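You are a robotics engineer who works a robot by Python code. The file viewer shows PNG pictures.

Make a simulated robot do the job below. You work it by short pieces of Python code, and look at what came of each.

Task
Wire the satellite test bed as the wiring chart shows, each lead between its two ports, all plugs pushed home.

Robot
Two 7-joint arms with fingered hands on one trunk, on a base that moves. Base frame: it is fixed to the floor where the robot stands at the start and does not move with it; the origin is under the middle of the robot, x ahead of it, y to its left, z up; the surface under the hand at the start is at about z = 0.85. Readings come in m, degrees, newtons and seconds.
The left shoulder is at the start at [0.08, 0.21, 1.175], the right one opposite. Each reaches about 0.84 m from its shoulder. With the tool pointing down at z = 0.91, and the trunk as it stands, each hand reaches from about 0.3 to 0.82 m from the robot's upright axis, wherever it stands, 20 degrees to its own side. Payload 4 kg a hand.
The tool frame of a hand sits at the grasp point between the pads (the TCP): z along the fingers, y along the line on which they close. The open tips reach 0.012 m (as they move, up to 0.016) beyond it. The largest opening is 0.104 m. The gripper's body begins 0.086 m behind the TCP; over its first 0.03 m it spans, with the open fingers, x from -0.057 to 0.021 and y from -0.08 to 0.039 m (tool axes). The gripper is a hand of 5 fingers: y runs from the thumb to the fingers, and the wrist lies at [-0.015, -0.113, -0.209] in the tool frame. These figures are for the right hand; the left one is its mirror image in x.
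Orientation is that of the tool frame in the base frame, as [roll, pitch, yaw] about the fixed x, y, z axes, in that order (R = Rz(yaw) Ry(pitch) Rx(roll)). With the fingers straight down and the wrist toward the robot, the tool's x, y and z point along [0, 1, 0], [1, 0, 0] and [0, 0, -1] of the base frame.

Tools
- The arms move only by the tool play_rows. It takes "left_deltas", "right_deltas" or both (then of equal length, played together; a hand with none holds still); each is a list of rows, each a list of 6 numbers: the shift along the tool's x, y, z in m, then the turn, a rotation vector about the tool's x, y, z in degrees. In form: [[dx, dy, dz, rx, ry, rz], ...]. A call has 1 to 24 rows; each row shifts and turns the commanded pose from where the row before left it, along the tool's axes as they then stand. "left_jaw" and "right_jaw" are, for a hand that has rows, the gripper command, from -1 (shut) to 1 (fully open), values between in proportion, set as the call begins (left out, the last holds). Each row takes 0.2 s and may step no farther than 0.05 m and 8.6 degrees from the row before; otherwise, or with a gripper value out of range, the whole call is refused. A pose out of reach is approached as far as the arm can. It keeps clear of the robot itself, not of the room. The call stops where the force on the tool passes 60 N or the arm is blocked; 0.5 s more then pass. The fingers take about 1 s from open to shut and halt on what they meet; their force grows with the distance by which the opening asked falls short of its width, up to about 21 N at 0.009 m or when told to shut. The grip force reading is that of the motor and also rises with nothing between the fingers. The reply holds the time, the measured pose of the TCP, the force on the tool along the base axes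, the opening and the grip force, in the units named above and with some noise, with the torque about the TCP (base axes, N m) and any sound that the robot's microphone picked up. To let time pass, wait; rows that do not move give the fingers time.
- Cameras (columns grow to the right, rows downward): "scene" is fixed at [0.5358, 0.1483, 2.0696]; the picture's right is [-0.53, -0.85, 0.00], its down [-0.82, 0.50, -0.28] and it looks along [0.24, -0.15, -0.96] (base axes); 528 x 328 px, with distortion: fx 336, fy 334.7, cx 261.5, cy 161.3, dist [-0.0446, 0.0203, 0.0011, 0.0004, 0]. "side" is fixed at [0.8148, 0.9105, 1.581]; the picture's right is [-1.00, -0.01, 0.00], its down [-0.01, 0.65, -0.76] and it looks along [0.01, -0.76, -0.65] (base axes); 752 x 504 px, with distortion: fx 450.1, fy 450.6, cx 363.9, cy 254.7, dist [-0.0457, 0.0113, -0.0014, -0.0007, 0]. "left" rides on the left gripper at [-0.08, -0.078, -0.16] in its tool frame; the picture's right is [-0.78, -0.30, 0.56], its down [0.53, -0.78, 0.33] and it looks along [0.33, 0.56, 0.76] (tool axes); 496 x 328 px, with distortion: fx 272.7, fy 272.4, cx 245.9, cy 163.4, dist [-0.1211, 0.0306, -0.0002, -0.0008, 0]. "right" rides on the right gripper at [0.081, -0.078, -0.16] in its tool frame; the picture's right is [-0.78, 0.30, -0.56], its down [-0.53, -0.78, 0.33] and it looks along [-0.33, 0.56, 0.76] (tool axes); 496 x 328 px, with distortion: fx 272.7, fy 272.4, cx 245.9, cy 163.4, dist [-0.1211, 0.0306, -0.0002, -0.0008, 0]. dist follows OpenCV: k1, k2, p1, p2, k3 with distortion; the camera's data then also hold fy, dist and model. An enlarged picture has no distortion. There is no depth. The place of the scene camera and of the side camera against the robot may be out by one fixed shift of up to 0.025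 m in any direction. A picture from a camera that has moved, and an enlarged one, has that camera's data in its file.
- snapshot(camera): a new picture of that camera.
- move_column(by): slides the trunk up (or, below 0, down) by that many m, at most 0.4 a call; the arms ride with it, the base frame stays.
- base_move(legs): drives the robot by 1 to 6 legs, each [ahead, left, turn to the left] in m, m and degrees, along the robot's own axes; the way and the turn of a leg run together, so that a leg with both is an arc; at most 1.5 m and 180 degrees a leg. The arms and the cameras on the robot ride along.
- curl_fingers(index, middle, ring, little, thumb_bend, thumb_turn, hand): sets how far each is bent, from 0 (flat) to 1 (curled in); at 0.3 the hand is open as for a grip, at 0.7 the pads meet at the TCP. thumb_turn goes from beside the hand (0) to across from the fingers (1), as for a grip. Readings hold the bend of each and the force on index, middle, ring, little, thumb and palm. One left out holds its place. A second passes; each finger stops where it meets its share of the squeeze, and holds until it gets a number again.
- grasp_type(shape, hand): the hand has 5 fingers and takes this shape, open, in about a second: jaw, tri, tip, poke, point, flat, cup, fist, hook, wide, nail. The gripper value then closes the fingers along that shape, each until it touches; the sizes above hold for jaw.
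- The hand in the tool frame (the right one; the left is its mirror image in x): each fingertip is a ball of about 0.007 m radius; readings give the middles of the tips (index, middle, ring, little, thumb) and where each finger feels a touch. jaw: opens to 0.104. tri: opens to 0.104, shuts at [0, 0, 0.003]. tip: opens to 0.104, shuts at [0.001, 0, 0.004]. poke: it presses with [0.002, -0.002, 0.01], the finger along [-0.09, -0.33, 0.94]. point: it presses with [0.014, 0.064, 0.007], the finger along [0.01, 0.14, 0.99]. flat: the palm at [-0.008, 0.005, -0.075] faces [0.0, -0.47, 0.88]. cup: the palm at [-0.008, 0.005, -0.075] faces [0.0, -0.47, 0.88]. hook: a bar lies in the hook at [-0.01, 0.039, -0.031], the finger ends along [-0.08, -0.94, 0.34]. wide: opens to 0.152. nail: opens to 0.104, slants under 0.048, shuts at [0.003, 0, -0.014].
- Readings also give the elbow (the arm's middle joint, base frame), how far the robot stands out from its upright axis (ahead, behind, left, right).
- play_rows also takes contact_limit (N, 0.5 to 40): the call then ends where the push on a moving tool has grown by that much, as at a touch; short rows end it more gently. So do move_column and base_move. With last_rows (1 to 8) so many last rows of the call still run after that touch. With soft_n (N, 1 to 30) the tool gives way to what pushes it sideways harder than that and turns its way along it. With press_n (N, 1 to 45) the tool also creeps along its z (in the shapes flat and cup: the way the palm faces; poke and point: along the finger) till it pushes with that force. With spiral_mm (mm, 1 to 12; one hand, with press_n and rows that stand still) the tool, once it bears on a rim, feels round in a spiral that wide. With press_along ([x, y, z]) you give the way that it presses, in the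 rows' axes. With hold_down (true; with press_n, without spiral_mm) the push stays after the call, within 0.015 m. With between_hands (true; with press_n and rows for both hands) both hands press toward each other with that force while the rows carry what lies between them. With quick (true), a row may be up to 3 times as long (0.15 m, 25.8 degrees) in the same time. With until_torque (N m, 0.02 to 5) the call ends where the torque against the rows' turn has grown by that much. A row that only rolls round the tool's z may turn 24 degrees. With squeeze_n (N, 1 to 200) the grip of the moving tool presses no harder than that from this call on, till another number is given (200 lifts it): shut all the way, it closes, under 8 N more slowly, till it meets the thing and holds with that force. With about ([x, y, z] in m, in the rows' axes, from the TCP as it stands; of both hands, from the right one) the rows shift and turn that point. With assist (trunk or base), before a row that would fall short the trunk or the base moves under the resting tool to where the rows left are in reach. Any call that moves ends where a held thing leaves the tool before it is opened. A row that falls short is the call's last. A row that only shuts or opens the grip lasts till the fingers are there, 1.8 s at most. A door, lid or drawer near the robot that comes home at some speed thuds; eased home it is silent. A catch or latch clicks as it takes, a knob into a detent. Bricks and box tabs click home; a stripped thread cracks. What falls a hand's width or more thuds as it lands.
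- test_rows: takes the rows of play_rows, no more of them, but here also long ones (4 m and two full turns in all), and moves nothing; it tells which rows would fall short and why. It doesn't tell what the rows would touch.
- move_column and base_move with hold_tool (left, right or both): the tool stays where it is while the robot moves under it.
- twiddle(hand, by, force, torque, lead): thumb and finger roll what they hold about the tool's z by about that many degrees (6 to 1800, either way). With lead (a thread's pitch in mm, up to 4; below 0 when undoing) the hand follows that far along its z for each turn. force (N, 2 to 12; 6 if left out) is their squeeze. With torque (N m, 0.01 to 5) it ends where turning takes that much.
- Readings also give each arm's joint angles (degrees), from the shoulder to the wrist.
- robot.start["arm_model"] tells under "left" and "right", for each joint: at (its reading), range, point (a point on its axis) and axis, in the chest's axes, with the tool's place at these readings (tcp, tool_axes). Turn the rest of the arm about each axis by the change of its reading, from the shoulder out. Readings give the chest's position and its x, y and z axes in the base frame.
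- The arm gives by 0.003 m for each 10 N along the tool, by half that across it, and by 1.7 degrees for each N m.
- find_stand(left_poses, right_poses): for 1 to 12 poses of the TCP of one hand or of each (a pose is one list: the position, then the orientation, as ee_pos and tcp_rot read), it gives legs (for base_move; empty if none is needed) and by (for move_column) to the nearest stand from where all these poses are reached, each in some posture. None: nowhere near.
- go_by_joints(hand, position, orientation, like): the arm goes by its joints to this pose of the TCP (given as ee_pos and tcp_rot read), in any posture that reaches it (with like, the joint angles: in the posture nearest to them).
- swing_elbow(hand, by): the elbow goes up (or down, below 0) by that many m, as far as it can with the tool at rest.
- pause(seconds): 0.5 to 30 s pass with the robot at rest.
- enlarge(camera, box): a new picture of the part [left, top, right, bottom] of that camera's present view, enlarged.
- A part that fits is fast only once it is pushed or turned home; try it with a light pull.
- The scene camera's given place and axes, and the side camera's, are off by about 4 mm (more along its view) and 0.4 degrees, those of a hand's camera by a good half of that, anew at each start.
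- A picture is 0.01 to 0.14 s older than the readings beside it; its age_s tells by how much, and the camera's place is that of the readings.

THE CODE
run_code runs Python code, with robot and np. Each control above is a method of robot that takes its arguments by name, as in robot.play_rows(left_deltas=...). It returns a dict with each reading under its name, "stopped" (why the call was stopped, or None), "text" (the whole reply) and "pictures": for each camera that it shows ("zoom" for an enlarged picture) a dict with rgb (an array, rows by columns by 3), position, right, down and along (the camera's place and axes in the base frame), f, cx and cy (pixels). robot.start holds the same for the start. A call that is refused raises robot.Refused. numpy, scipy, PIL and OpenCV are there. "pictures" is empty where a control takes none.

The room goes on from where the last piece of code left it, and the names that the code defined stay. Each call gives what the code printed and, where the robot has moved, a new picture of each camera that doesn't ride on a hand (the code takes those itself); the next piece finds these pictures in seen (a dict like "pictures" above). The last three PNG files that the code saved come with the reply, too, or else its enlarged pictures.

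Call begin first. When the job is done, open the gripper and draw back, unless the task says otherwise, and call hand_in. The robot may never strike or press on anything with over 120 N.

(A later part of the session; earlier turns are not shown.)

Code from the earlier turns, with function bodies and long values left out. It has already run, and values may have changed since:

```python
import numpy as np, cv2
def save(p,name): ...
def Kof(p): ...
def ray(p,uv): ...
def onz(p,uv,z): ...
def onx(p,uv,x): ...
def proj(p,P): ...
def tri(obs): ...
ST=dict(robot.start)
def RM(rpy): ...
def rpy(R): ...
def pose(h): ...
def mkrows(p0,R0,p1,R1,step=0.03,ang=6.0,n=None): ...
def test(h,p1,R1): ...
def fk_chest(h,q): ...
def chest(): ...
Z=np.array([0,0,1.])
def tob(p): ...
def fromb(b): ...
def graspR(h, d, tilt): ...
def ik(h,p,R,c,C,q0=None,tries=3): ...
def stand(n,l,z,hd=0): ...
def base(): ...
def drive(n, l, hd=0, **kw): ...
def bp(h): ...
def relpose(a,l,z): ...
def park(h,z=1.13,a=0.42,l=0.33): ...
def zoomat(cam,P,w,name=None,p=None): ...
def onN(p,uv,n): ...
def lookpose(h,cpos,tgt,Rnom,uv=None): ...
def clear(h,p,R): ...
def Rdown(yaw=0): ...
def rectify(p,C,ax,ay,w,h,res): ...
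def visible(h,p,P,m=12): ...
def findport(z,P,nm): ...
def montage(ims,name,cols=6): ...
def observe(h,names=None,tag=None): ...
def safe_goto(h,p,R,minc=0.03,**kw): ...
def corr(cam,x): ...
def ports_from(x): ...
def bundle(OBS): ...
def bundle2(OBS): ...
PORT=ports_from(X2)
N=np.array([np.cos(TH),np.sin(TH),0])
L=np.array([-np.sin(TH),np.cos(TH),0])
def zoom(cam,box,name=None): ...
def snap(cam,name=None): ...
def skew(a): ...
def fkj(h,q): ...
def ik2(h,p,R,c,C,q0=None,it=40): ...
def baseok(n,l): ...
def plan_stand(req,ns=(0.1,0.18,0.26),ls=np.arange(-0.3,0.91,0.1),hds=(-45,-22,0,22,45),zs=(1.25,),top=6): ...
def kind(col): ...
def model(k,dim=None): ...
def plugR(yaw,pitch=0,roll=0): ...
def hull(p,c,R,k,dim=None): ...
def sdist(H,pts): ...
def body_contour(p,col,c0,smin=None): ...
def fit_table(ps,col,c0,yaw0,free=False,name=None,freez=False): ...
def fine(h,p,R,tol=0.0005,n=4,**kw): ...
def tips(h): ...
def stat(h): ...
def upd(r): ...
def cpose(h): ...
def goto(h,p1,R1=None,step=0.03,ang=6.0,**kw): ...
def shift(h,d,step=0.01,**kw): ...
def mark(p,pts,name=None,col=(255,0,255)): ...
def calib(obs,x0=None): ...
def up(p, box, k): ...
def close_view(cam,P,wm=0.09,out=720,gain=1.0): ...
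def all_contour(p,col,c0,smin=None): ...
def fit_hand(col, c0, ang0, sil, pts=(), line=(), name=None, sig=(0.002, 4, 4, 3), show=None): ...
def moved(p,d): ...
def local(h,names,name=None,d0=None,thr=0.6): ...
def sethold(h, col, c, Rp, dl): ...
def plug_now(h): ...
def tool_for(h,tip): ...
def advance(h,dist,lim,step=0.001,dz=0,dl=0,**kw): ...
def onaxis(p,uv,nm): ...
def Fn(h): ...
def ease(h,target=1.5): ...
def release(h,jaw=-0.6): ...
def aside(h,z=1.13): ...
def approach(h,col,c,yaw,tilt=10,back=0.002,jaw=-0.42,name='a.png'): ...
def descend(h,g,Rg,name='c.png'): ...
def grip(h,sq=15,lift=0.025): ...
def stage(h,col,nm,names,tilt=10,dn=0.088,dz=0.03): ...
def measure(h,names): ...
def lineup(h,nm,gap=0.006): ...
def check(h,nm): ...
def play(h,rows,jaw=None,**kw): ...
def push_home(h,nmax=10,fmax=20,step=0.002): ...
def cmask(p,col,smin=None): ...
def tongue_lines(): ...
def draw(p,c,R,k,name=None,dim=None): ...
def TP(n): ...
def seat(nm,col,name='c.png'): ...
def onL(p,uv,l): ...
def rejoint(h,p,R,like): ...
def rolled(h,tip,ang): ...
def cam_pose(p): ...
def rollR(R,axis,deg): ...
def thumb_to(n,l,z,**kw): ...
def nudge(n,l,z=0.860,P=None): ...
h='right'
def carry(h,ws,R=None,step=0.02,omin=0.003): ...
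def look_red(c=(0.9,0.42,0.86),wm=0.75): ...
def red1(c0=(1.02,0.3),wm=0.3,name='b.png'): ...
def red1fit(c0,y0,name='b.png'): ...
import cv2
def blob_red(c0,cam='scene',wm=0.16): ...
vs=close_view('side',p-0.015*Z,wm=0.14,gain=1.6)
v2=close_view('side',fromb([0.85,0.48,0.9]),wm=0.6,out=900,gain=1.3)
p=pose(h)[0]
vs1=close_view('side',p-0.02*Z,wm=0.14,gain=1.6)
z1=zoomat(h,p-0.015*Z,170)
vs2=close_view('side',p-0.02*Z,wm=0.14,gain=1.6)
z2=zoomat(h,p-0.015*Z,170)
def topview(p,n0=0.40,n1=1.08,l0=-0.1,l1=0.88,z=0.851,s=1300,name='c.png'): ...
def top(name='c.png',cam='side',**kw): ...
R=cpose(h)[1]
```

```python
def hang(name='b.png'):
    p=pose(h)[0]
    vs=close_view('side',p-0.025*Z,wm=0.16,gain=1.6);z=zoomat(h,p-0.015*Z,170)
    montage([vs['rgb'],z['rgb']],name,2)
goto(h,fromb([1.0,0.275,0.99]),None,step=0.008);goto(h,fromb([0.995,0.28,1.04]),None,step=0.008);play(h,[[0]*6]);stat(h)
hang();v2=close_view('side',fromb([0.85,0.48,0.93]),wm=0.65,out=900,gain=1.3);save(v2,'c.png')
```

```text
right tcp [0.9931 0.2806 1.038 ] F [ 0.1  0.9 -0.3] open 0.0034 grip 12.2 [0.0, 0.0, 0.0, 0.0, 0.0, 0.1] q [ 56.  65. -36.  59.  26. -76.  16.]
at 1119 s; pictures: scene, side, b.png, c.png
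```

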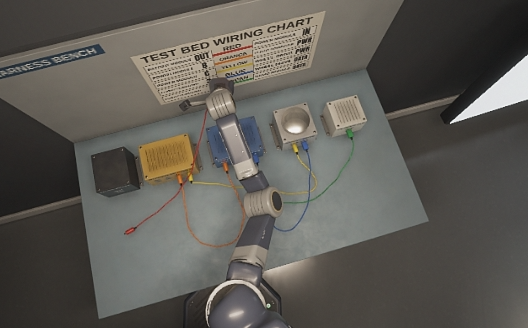

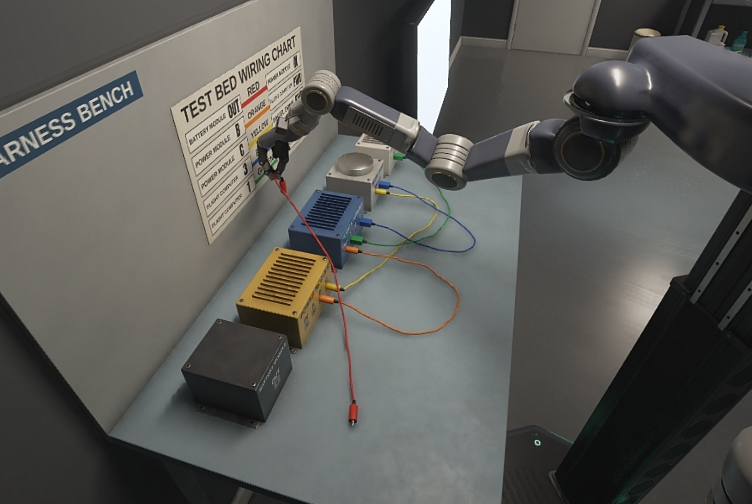

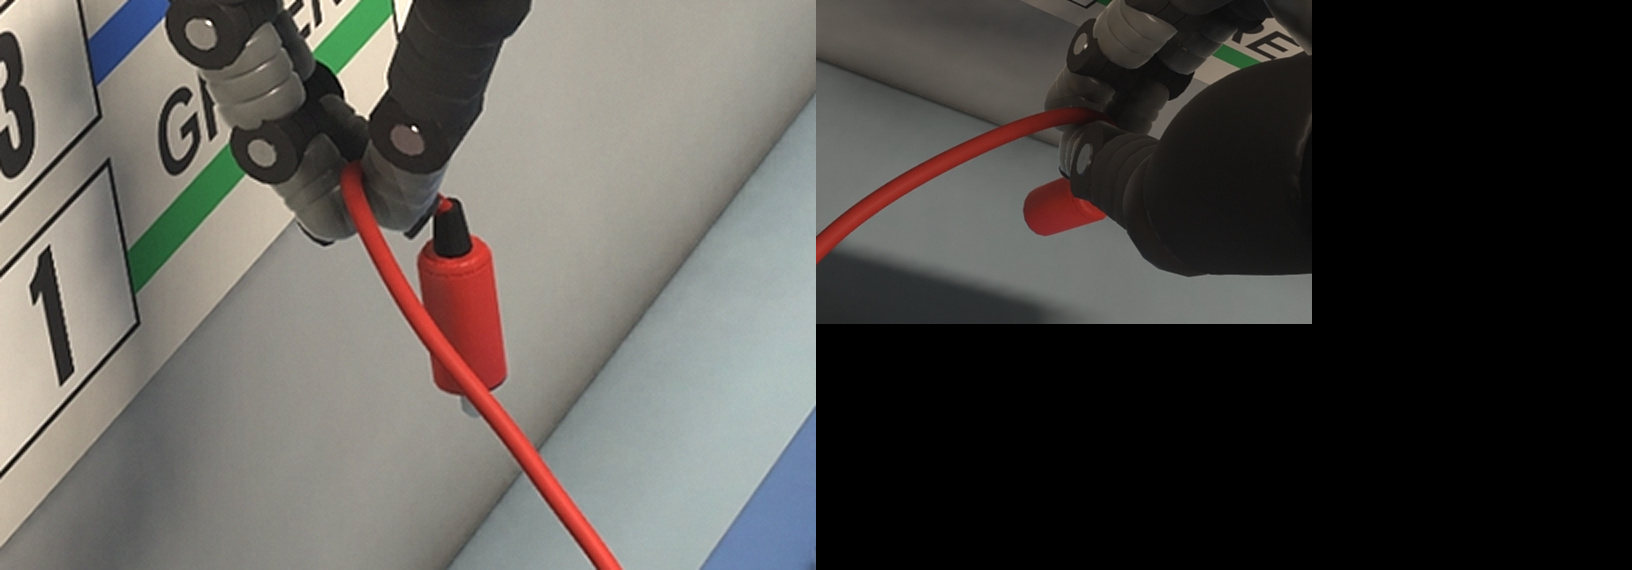

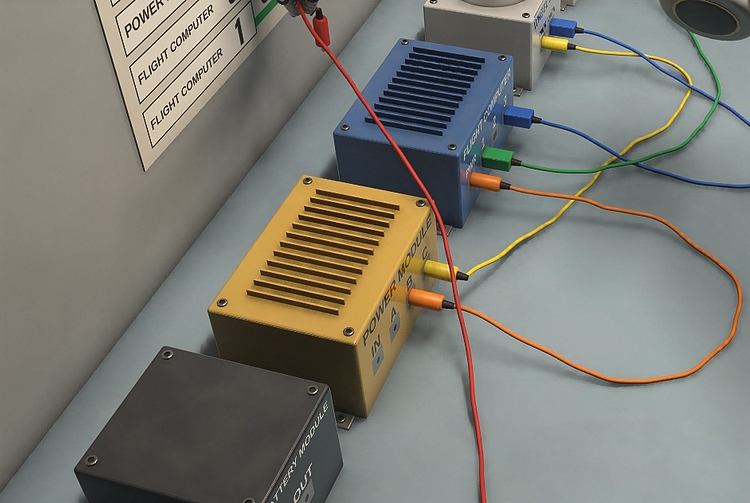

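```python
R=cpose(h)[1]
for w in [(0.93,0.255,1.05),(0.85,0.225,1.05),(0.76,0.205,1.04)]:
    if not safe_goto(h,fromb(w),R,step=0.01): break
play(h,[[0]*6]);stat(h)
hang();v2=close_view('side',fromb([0.75,0.42,0.93]),wm=0.65,out=900,gain=1.3);save(v2,'c.png')
```

```text
right tcp [0.7597 0.2043 1.0406] F [ 0.1 -0.3  0.5] open 0.0034 grip 12.1 [0.1, 0.1, 0.0, 0.0, 0.0, 0.0] q [  89.   39.  -34.  111.   32. -101.    4.]
at 1131 s; pictures: scene, side, b.png, c.png
```

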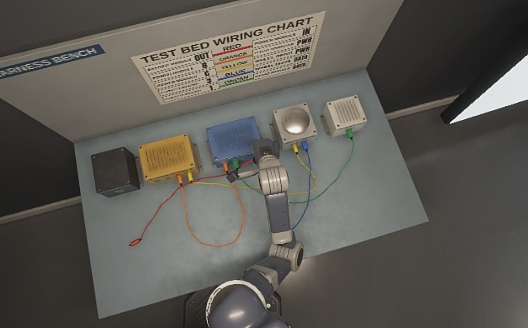

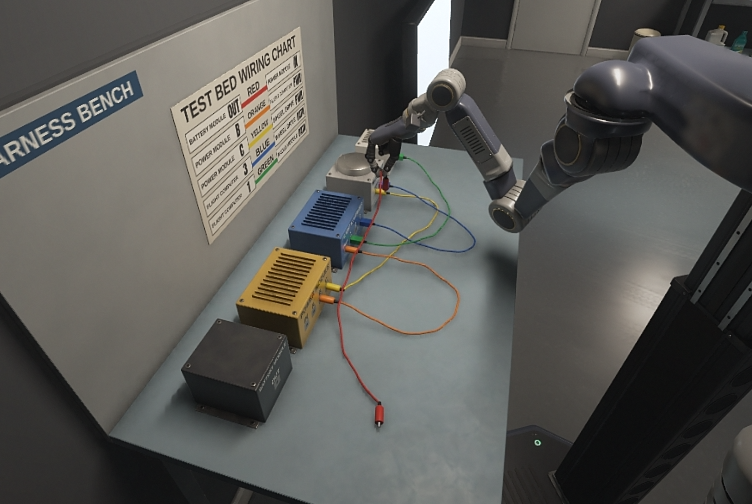

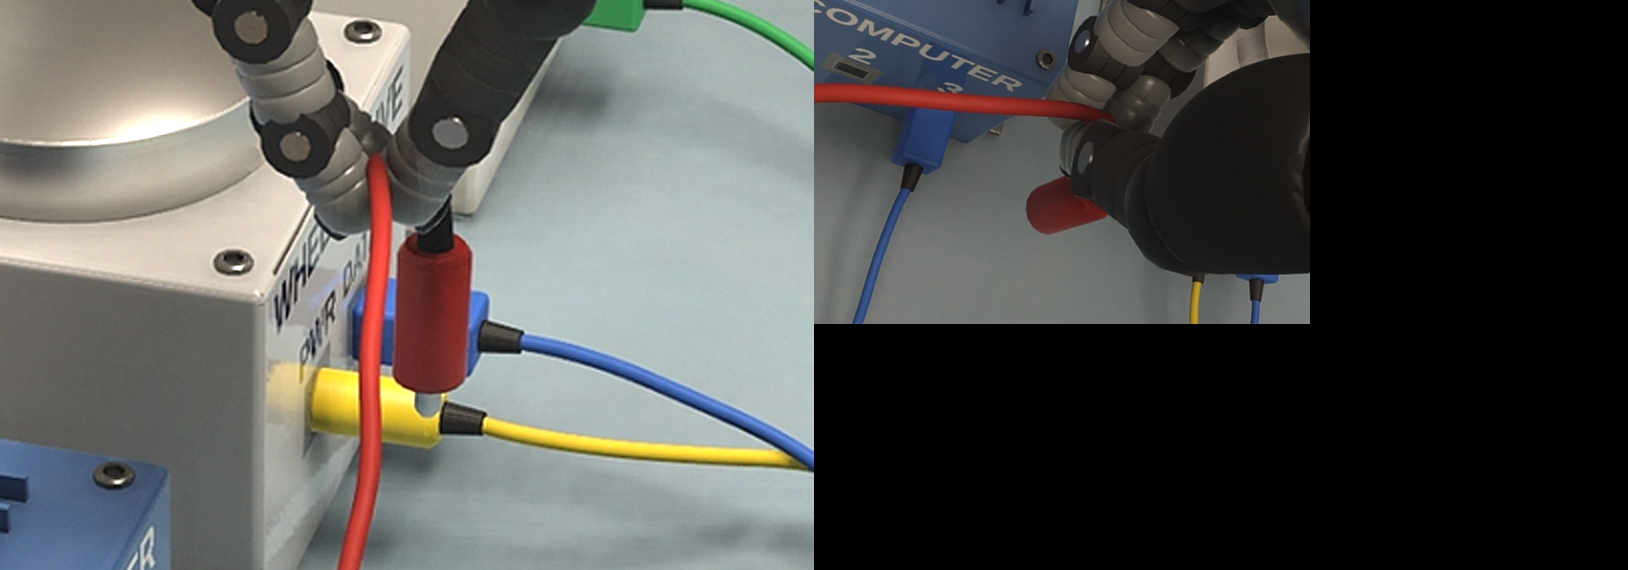

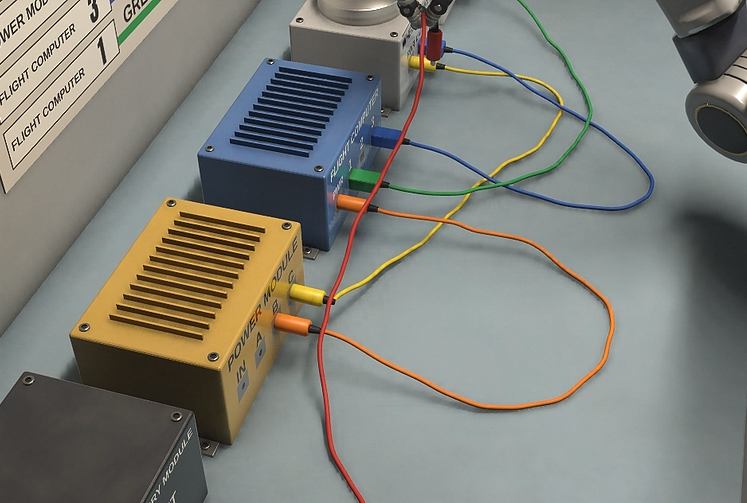

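```python
print(tob(np.array(ST['right_elbow'])))
drive(0.03,0.5,30);stat(h);print(tob(np.array(ST['right_elbow'])))
hang();top('c.png','scene')
```

```text
[0.4555 0.2048 1.0074]
base [ 0.029  0.49  29.638]
right tcp [0.5899 0.1936 1.0411] F [ 0.5 -0.3 -2. ] open 0.0034 grip 11.3 [0.0, 0.0, 0.0, 0.0, 0.0, 0.0] q [  89.   39.  -34.  111.   32. -100.    4.]
[0.2825 0.1921 1.0046]
at 1137 s; pictures: scene, side, b.png, c.png
```

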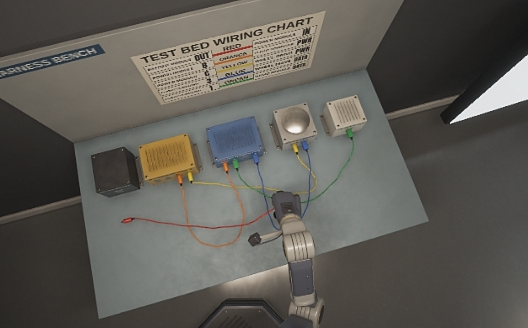

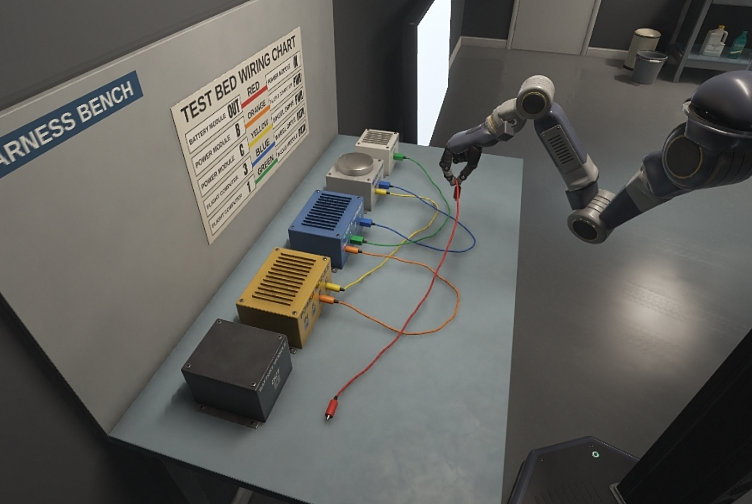

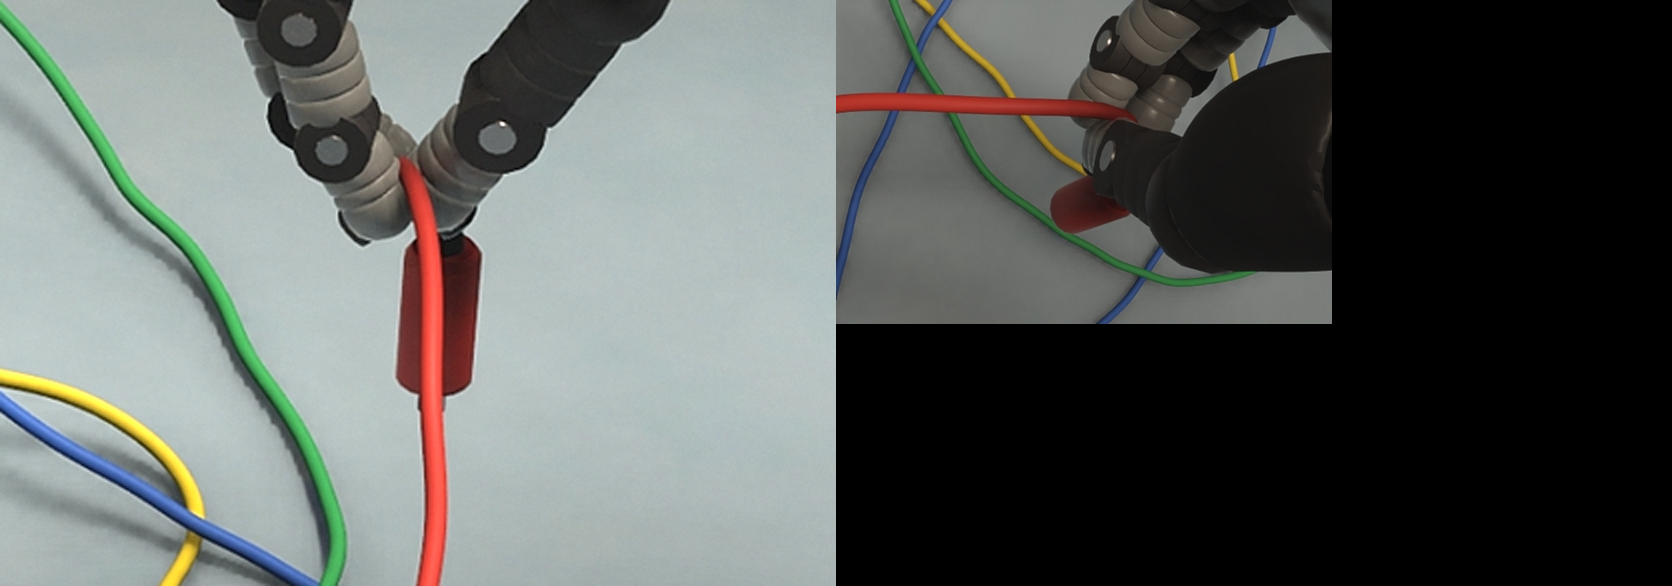

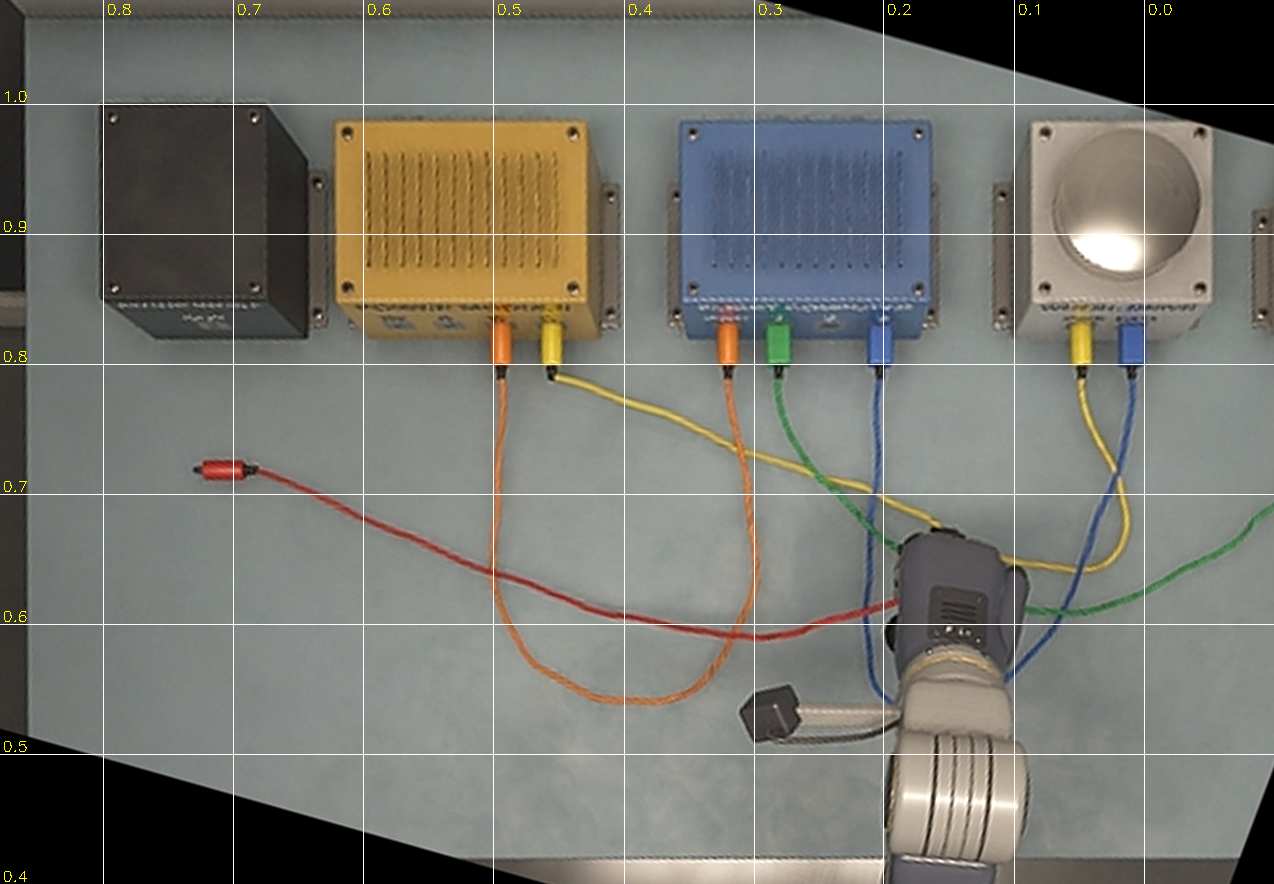

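```python
def headR(hd,tilt=2):
    return graspR('right',plugR(90+hd)[:,0],tilt)
c2=fromb([0.718,0.71,0.856])
for w,hd in [((0.61,0.26,1.02),5),((0.64,0.33,0.99),22),((0.665,0.385,0.95),38)]:
    if not safe_goto(h,fromb(w),headR(hd),step=0.01,ang=3): break
    play(h,[[0]*6]);c2,y2,v=blob_red(c2,cam='side',wm=0.2)
    if c2 is None or tob(c2)[0]>0.745: break
stat(h);hang();top('c.png','side')
```

```text
blob [0.7167 0.7021 0.8562] axis 93.0
blob [0.7176 0.7021 0.8562] axis 92.0
blob [0.7176 0.702  0.8562] axis 91.0
right tcp [0.6649 0.3852 0.9505] F [-0.   0.1 -0.4] open 0.0034 grip 12.1 [0.1, 0.0, 0.0, 0.0, 0.0, 0.1] q [ 68.  39. -45.  90.  46. -83. -21.]
at 1151 s; pictures: scene, side, b.png, c.png
```

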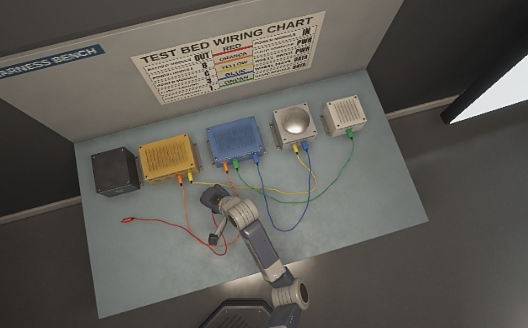

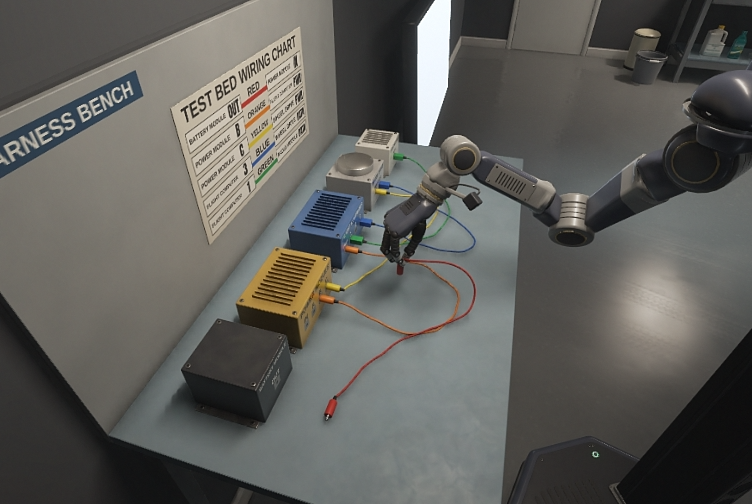

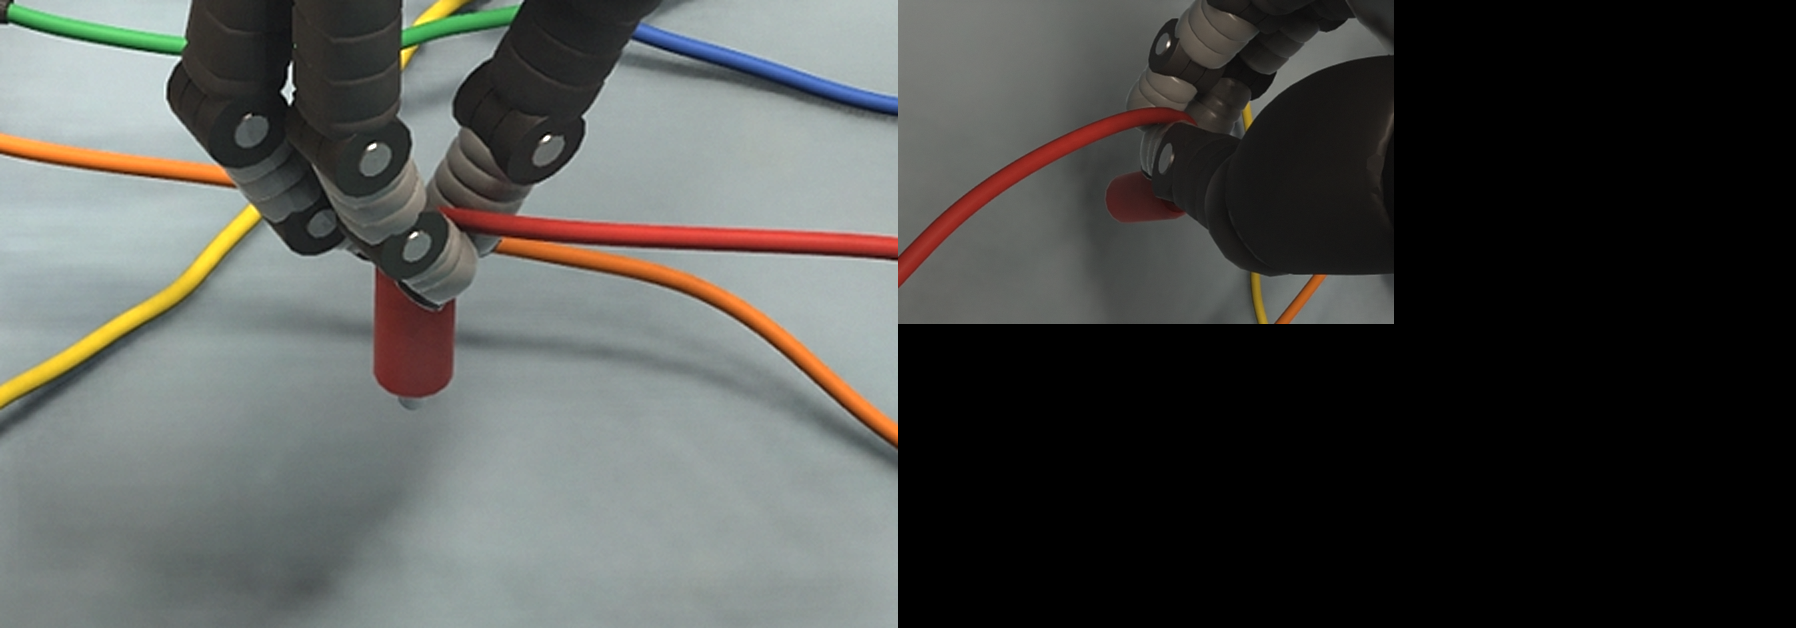

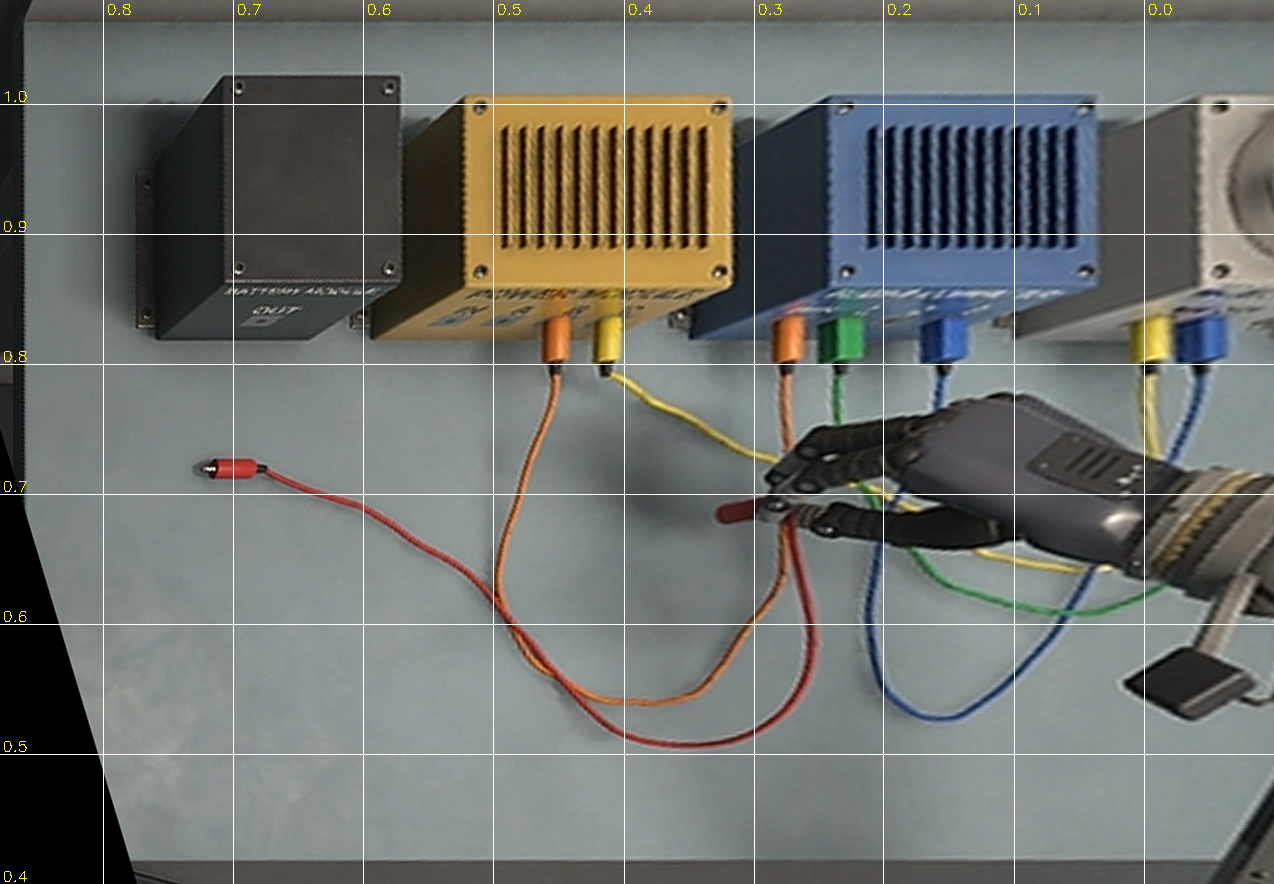

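```python
R=headR(48)
goto(h,fromb([0.68,0.405,0.925]),R,step=0.008,ang=3);play(h,[[0]*6]*3)
goto(h,fromb([0.68,0.405,0.911]),R,step=0.004)
u=np.array([-0.9,0.44,0])
for a in (20,40,60):
    a=np.radians(a);w=np.array([0.68,0.405,0.859])+u*0.052*np.sin(a)+np.array([0,0,0.052*np.cos(a)-0.001])
    goto(h,fromb(w),R,step=0.006)
play(h,[[0]*6]);stat(h);hang()
```

```text
right tcp [0.6408 0.4248 0.8847] F [ 0.3 -0.1 -0.3] open 0.0034 grip 11.8 [0.0, 0.0, 0.0, 0.0, 0.0, 0.0] q [ 68.  32. -50.  87.  46. -77. -32.]
at 1160 s; pictures: scene, side, b.png
```

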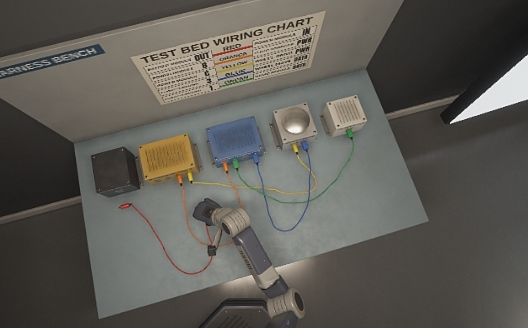

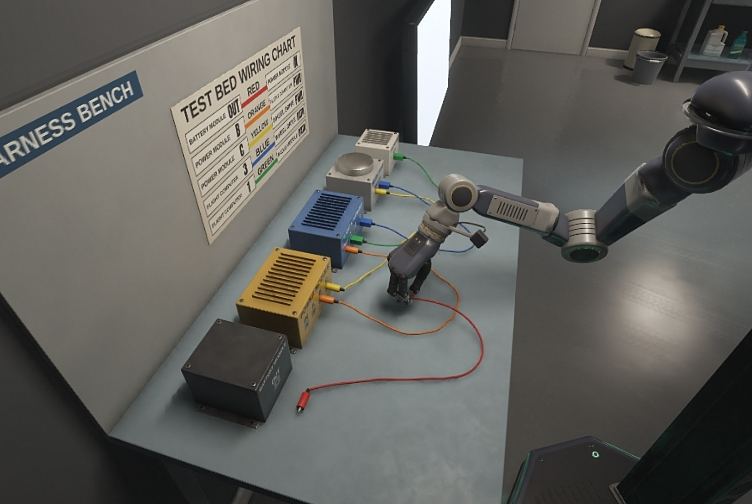

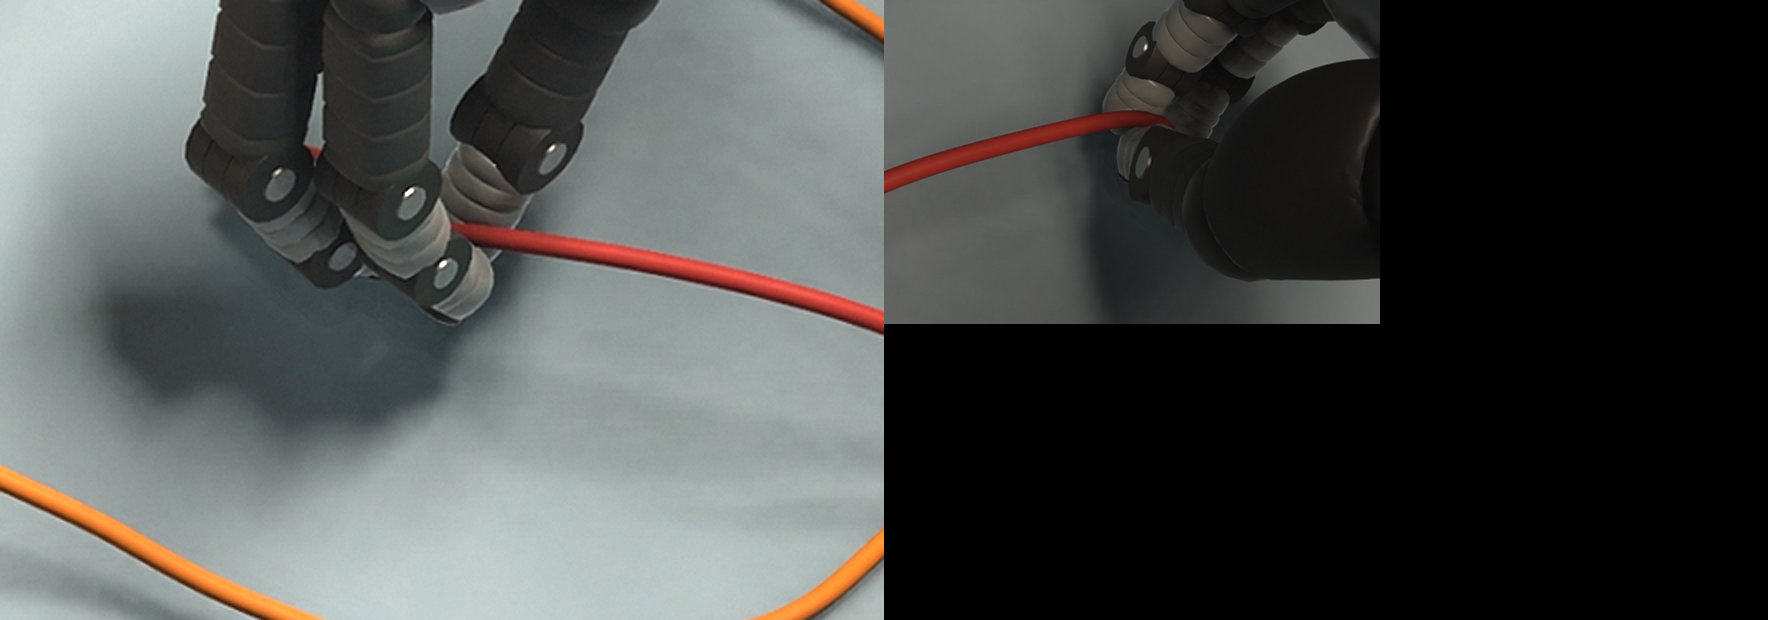

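```python
goto(h,fromb([0.640,0.423,0.868]),None,step=0.004,contact_limit=3)
play(h,[[0]*6]*3,jaw=-0.5);play(h,[[0]*6]*2)
shift(h,[0,0,0.03],step=0.005);hang();shift(h,[0,0,0.10],step=0.025);stat(h)
c2,y2,v=blob_red(fromb([0.775,0.70,0.856]),cam='side',wm=0.2)
c1,y1,v=blob_red(fromb([0.67,0.39,0.856]),cam='side',wm=0.2)
top('c.png','side')
```

```text
right tcp [0.64   0.4225 0.9972] F [-0.2  0.2 -0.5] open 0.0266 grip 0.0 [0.0, 0.1, 0.0, 0.1, 0.1, 0.0] q [ 64.  45. -44.  94.  53. -90. -21.]
blob [0.7719 0.7022 0.8562] axis 91.0
blob [0.6171 0.3061 0.8562] axis 146.0
at 1168 s; pictures: scene, side, b.png, c.png
```

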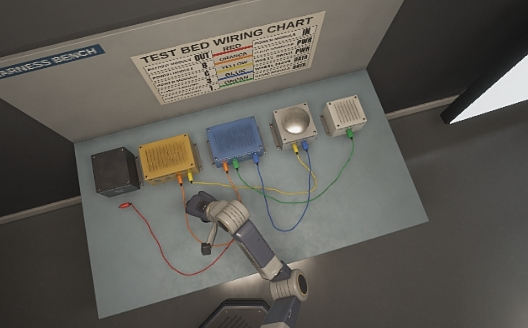

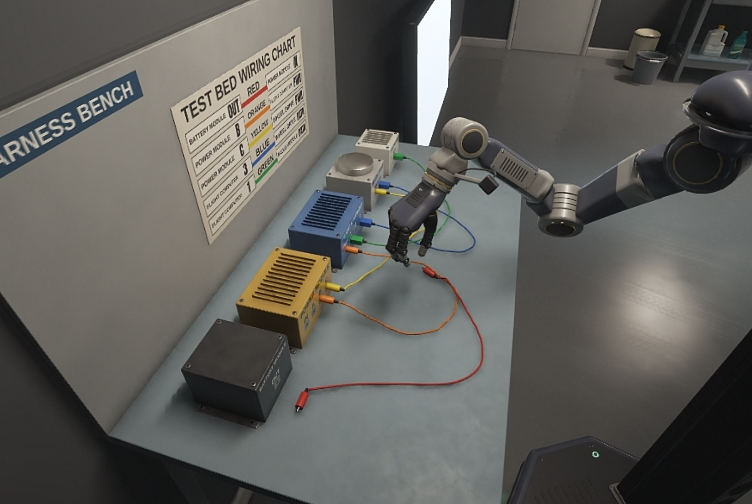

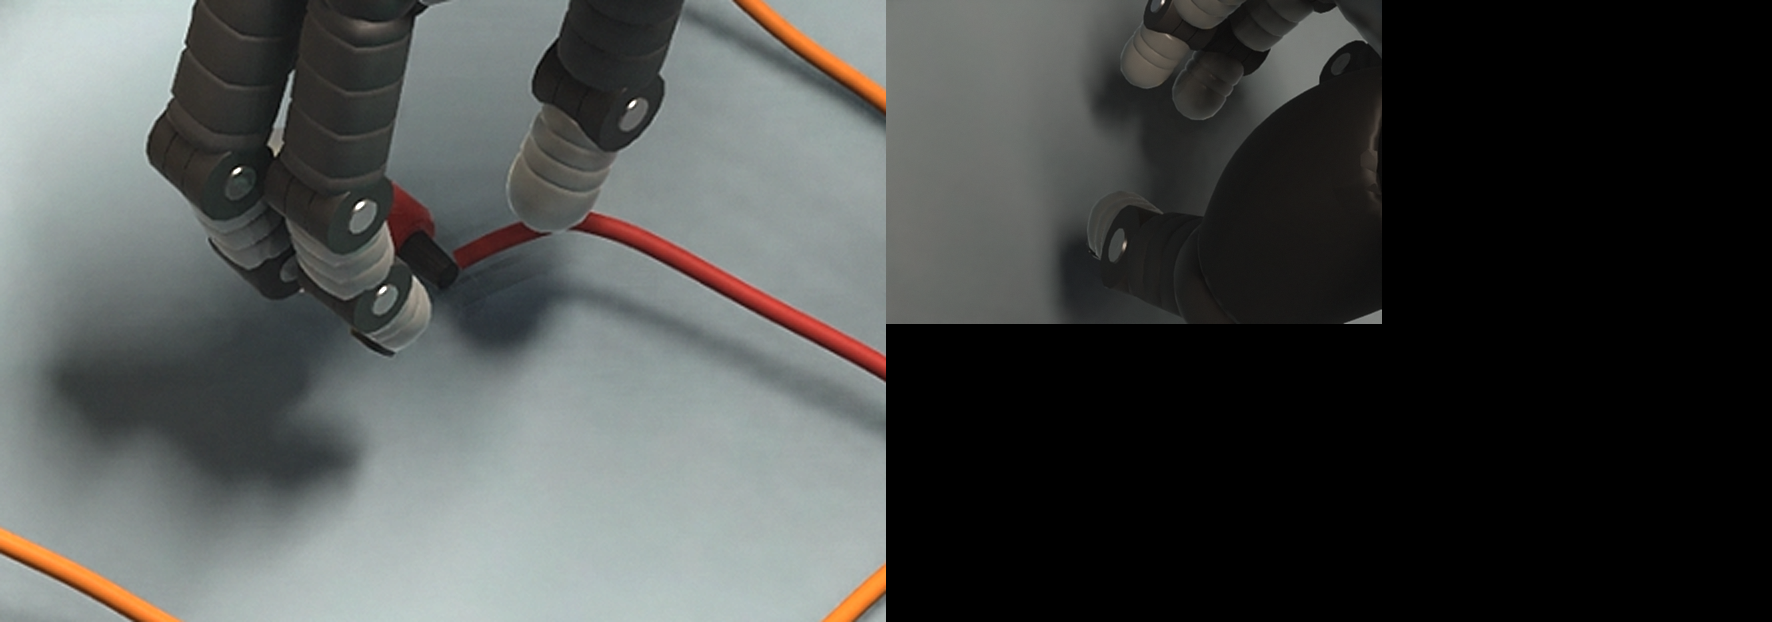

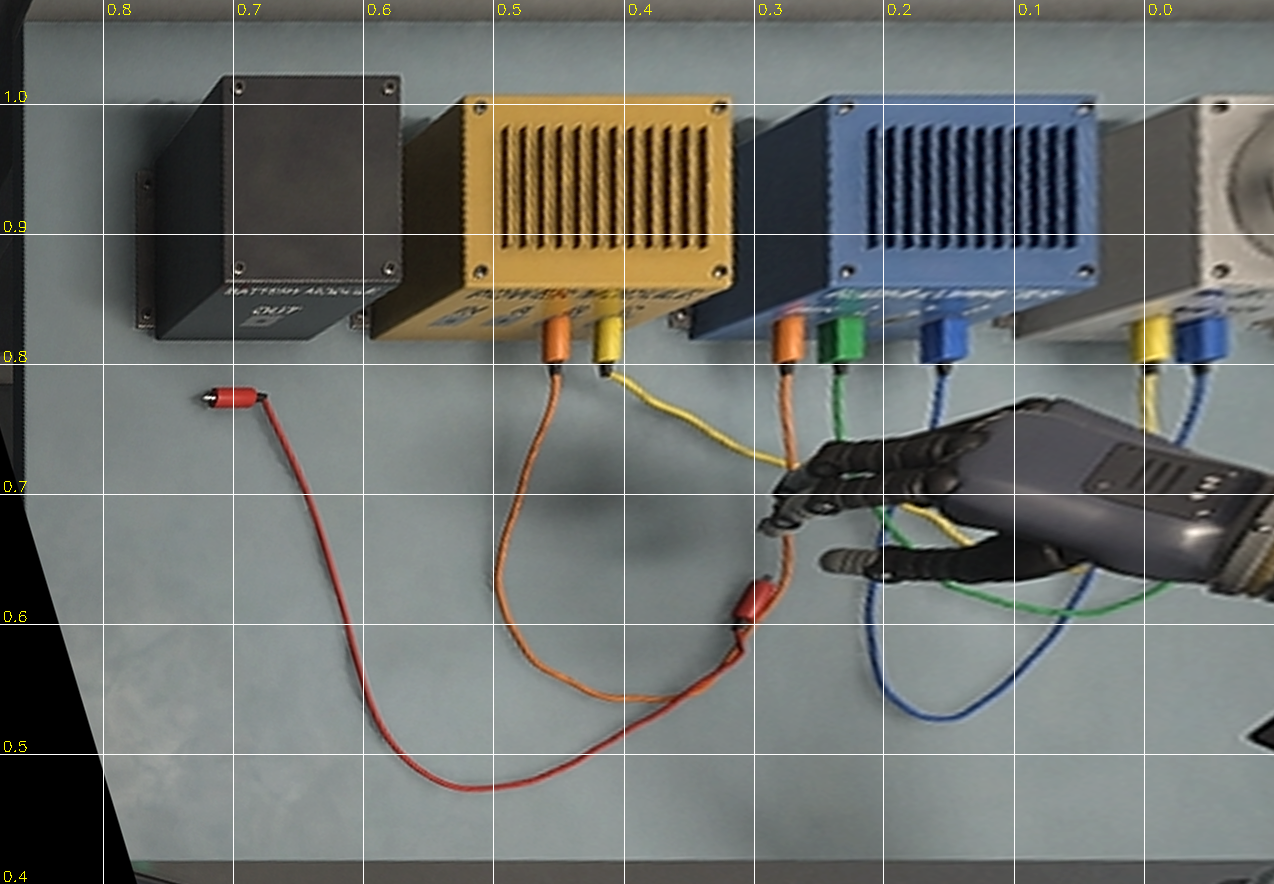

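```python
Ri=graspR('right',N,6)
req=[('right',fromb([0.72,0.70,0.862]),headR(-10,6)),('right',fromb([0.745,0.665,0.862]),headR(-70,4)),('right',PORT['OUT']-0.088*N+0.03*Z,Ri),('right',PORT['OUT']-0.012*N+0.008*Z,Ri)]
o=plan_stand(req,ns=(0.11,0.15,0.19),ls=np.arange(0.55,1.01,0.075),hds=(0,15,30,45),zs=(1.25,),top=14)
print(robot.start['arm_model']['right'])
```

```text
(10, 0.15, np.float64(1.0), 0, 1.25, [array([ 57.,  39., -65.,  81.,  28., -61.,  22.]), array([ 28.,  42., -45.,  64.,  -7., -87.,  83.]), array([   7.,   43.,  -18.,   66.,  -26., -105.,   91.]), array([ -2.,  58.,  -3.,  34., -34., -89.,  95.])])
{'at': [50.28, 79.38, -38.73, 109.98, 63.47, -115.42, 35.98], 'range': [[-107.0, 107.0], [-66.0, 124.0], [-147.0, 147.0], [2.0, 147.0], [-164.0, 164.0], [-115.0, 115.0], [-172.0, 172.0]], 'point': [[0.0764, -0.2088, 0.0705], [0.0766, -0.2089, 0.0005], [0.1332, -0.2769, -0.0158], [0.2538, -0.4415, -0.0693], [0.2689, -0.3783, 0.0041], [0.3346, -0.27, 0.164], [0.377, -0.2701, 0.1083]], 'axis': [[0.0029, -0.001, -1.0], [-0.7692, -0.639, -0.0016], [0.6286, -0.7562, -0.1817], [-0.5281, -0.5866, 0.614], [0.3217, 0.531, 0.7839], [0.4672, -0.8092, 0.3563], [0.6057, -0.0007, -0.7957]], 'slides': [False, False, False, False, False, False, False], 'tcp': [0.4491, -0.2552, -0.0447], 'tool_axes': [[0.0004, 1.0, -0.0006], [1.0, -0.0004, 0.0048], [0.0048, -0.0006, -1.0]]}
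at 1168 s; pictures: none, as the robot has not moved
```

```python
def ins(h,nm,t=6):
    Ri=graspR(h,N,t);return [(h,PORT[nm]-0.06*N+0.02*Z,Ri),(h,PORT[nm]-0.012*N+0.008*Z,Ri)]
pk=[('right',fromb([0.72,0.70,0.862]),headR(-10,6))]
print('R OUT');o=plan_stand(pk+ins('right','OUT'),ns=(0.1,0.14,0.18),ls=np.arange(0.72,1.1,0.07),hds=(0,15,30),zs=(1.2,1.28),top=5)
print('R IN');o=plan_stand(pk+ins('right','IN'),ns=(0.1,0.14,0.18),ls=np.arange(0.58,0.95,0.07),hds=(0,15,30),zs=(1.2,1.28),top=5)
```

```text
R OUT
(29, 0.1, np.float64(1.07), 30, 1.28, [array([ 76.,  27., -15.,  72.,  26., -66., -23.]), array([ 42.,  39.,   4.,  63., -36., -86.,  74.]), array([ 37.,  49.,  13.,  45., -44., -78.,  78.])])
(25, 0.1, np.float64(1.07), 15, 1.28, [array([ 72.,  37., -51.,  68.,  35., -56.,  -2.]), array([ 35.,  48., -26.,  51., -18., -90.,  90.]), array([ 27.,  59., -20.,  28., -21., -79.,  94.])])
(22, 0.14, np.float64(1.07), 15, 1.28, [array([ 75.,  28., -43.,  77.,  30., -62.,  -9.]), array([ 34.,  39., -18.,  64., -25., -93.,  85.]), array([ 26.,  47.,  -6.,  46., -32., -85.,  86.])])
(20, 0.1, np.float64(1.0), 15, 1.28, [array([ 69.,  33., -55.,  75.,  26., -58.,  10.]), array([ 26.,  47., -24.,  53., -20., -95.,  96.]), array([ 19.,  57., -15.,  30., -25., -84.,  98.])])
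(20, 0.14, np.float64(1.07), 0, 1.28, [array([ 59.,  42., -63.,  68.,  37., -53.,   9.]), array([ 20.,  51., -36.,  48., -10., -91.,  97.]), array([ 10.,  62., -29.,  22., -12., -79.,  99.])])
R IN
(25, 0.1, np.float64(0.93), 15, 1.28, [array([ 65.,  31., -60.,  80.,  19., -59.,  24.]), array([ 36.,  48., -29.,  51., -16., -90.,  92.]), array([ 28.,  59., -22.,  28., -18., -80.,  94.])])
(19, 0.1, np.float64(0.86), 15, 1.28, [array([ 57.,  32., -64.,  81.,  12., -62.,  37.]), array([ 28.,  47., -28.,  53., -17., -96.,  97.]), array([ 20.,  57., -18.,  30., -22., -85.,  99.])])
(15, 0.1, np.float64(0.79), 15, 1.28, [array([ 46.,  34., -66.,  79.,   8., -64.,  50.]), array([  19.,   48.,  -27.,   51.,  -18., -100.,  103.]), array([ 11.,  58., -15.,  28., -24., -88., 105.])])
(13, 0.1, np.float64(0.72), 15, 1.28, [array([ 32.,  38., -65.,  74.,   6., -67.,  61.]), array([   9.,   51.,  -25.,   46.,  -18., -102.,  110.]), array([  3.,  63., -15.,  19., -23., -89., 112.])])
(10, 0.1, np.float64(0.72), 30, 1.28, [array([ 58.,  25., -63.,  87.,  -1., -69.,  51.]), array([  24.,   39.,  -12.,   64.,  -30., -105.,  100.]), array([ 14.,  48.,  11.,  46., -46., -93.,  98.])])
at 1168 s; pictures: none, as the robot has not moved
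```

```python
for nm in ('OUT','IN'):
    print('L',nm);l=tob(PORT[nm])[1]
    o=plan_stand(ins('left',nm),ns=(0.1,0.15,0.2),ls=l+np.array([-0.3,-0.22,-0.14,-0.06]),hds=(-10,-26),zs=(1.25,),top=4)
```

```text
L OUT
(47, 0.2, np.float64(0.4), -26, 1.25, [array([-20.,  53.,  84.,  93., -78., -67.,  52.]), array([-12.,  54.,  77.,  80., -80., -68.,  59.])])
(46, 0.15, np.float64(0.4), -26, 1.25, [array([-12.,  56.,  78.,  81., -82., -68.,  58.]), array([ -3.,  57.,  71.,  66., -83., -69.,  66.])])
(44, 0.1, np.float64(0.4), -26, 1.25, [array([ -3.,  59.,  72.,  67., -85., -69.,  65.]), array([  7.,  61.,  64.,  49., -85., -71.,  75.])])
(44, 0.2, np.float64(0.4), -10, 1.25, [array([-33.,  56.,  78.,  81., -83., -71.,  63.]), array([-24.,  57.,  72.,  67., -85., -71.,  70.])])
L IN
(47, 0.2, np.float64(0.26), -26, 1.25, [array([-20.,  53.,  84.,  93., -78., -67.,  52.]), array([-12.,  54.,  77.,  80., -80., -68.,  59.])])
(46, 0.15, np.float64(0.26), -26, 1.25, [array([-12.,  56.,  78.,  81., -82., -68.,  58.]), array([ -3.,  57.,  71.,  66., -83., -69.,  66.])])
(44, 0.1, np.float64(0.26), -26, 1.25, [array([ -3.,  59.,  72.,  67., -85., -69.,  65.]), array([  7.,  61.,  64.,  49., -85., -71.,  75.])])
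(44, 0.2, np.float64(0.26), -10, 1.25, [array([-33.,  56.,  78.,  81., -83., -71.,  63.]), array([-24.,  57.,  72.,  67., -85., -71.,  70.])])
at 1168 s; pictures: none, as the robot has not moved
```

```python
hd=ST['robot x, y, heading'][2]
print(test('right',relpose(0.42,-0.30,1.1),RM([180,0,90+hd]))[:80])
park('right',l=0.30,z=1.1);stat('right')
drive(0.13,0.45,-26);stat('left');print(tob(np.array(ST['left_elbow'])))
```

```text
every row is in reach
right fingertips at the last pose, as now bent (base frame
right tcp [0.5428 0.4385 1.0974] F [ 0.1 -0.1  0.1] open 0.0266 grip 0.0 [0.1, 0.0, 0.0, 0.1, 0.1, 0.0] q [  68.   57.  -49.  123.   54. -107.   23.]
base [  0.128   0.455 -26.762]
left tcp [0.5426 0.8969 1.1294] F [ 0.6 -0.  -0.2] open 0.0197 grip 0.0 [0.0, 0.0, 0.0, 0.1, 0.1, 0.0] q [ 27. 104.  78. 114. -71. -90. -82.]
[0.5864 0.5863 1.3186]
at 1174 s; pictures: scene, side
```

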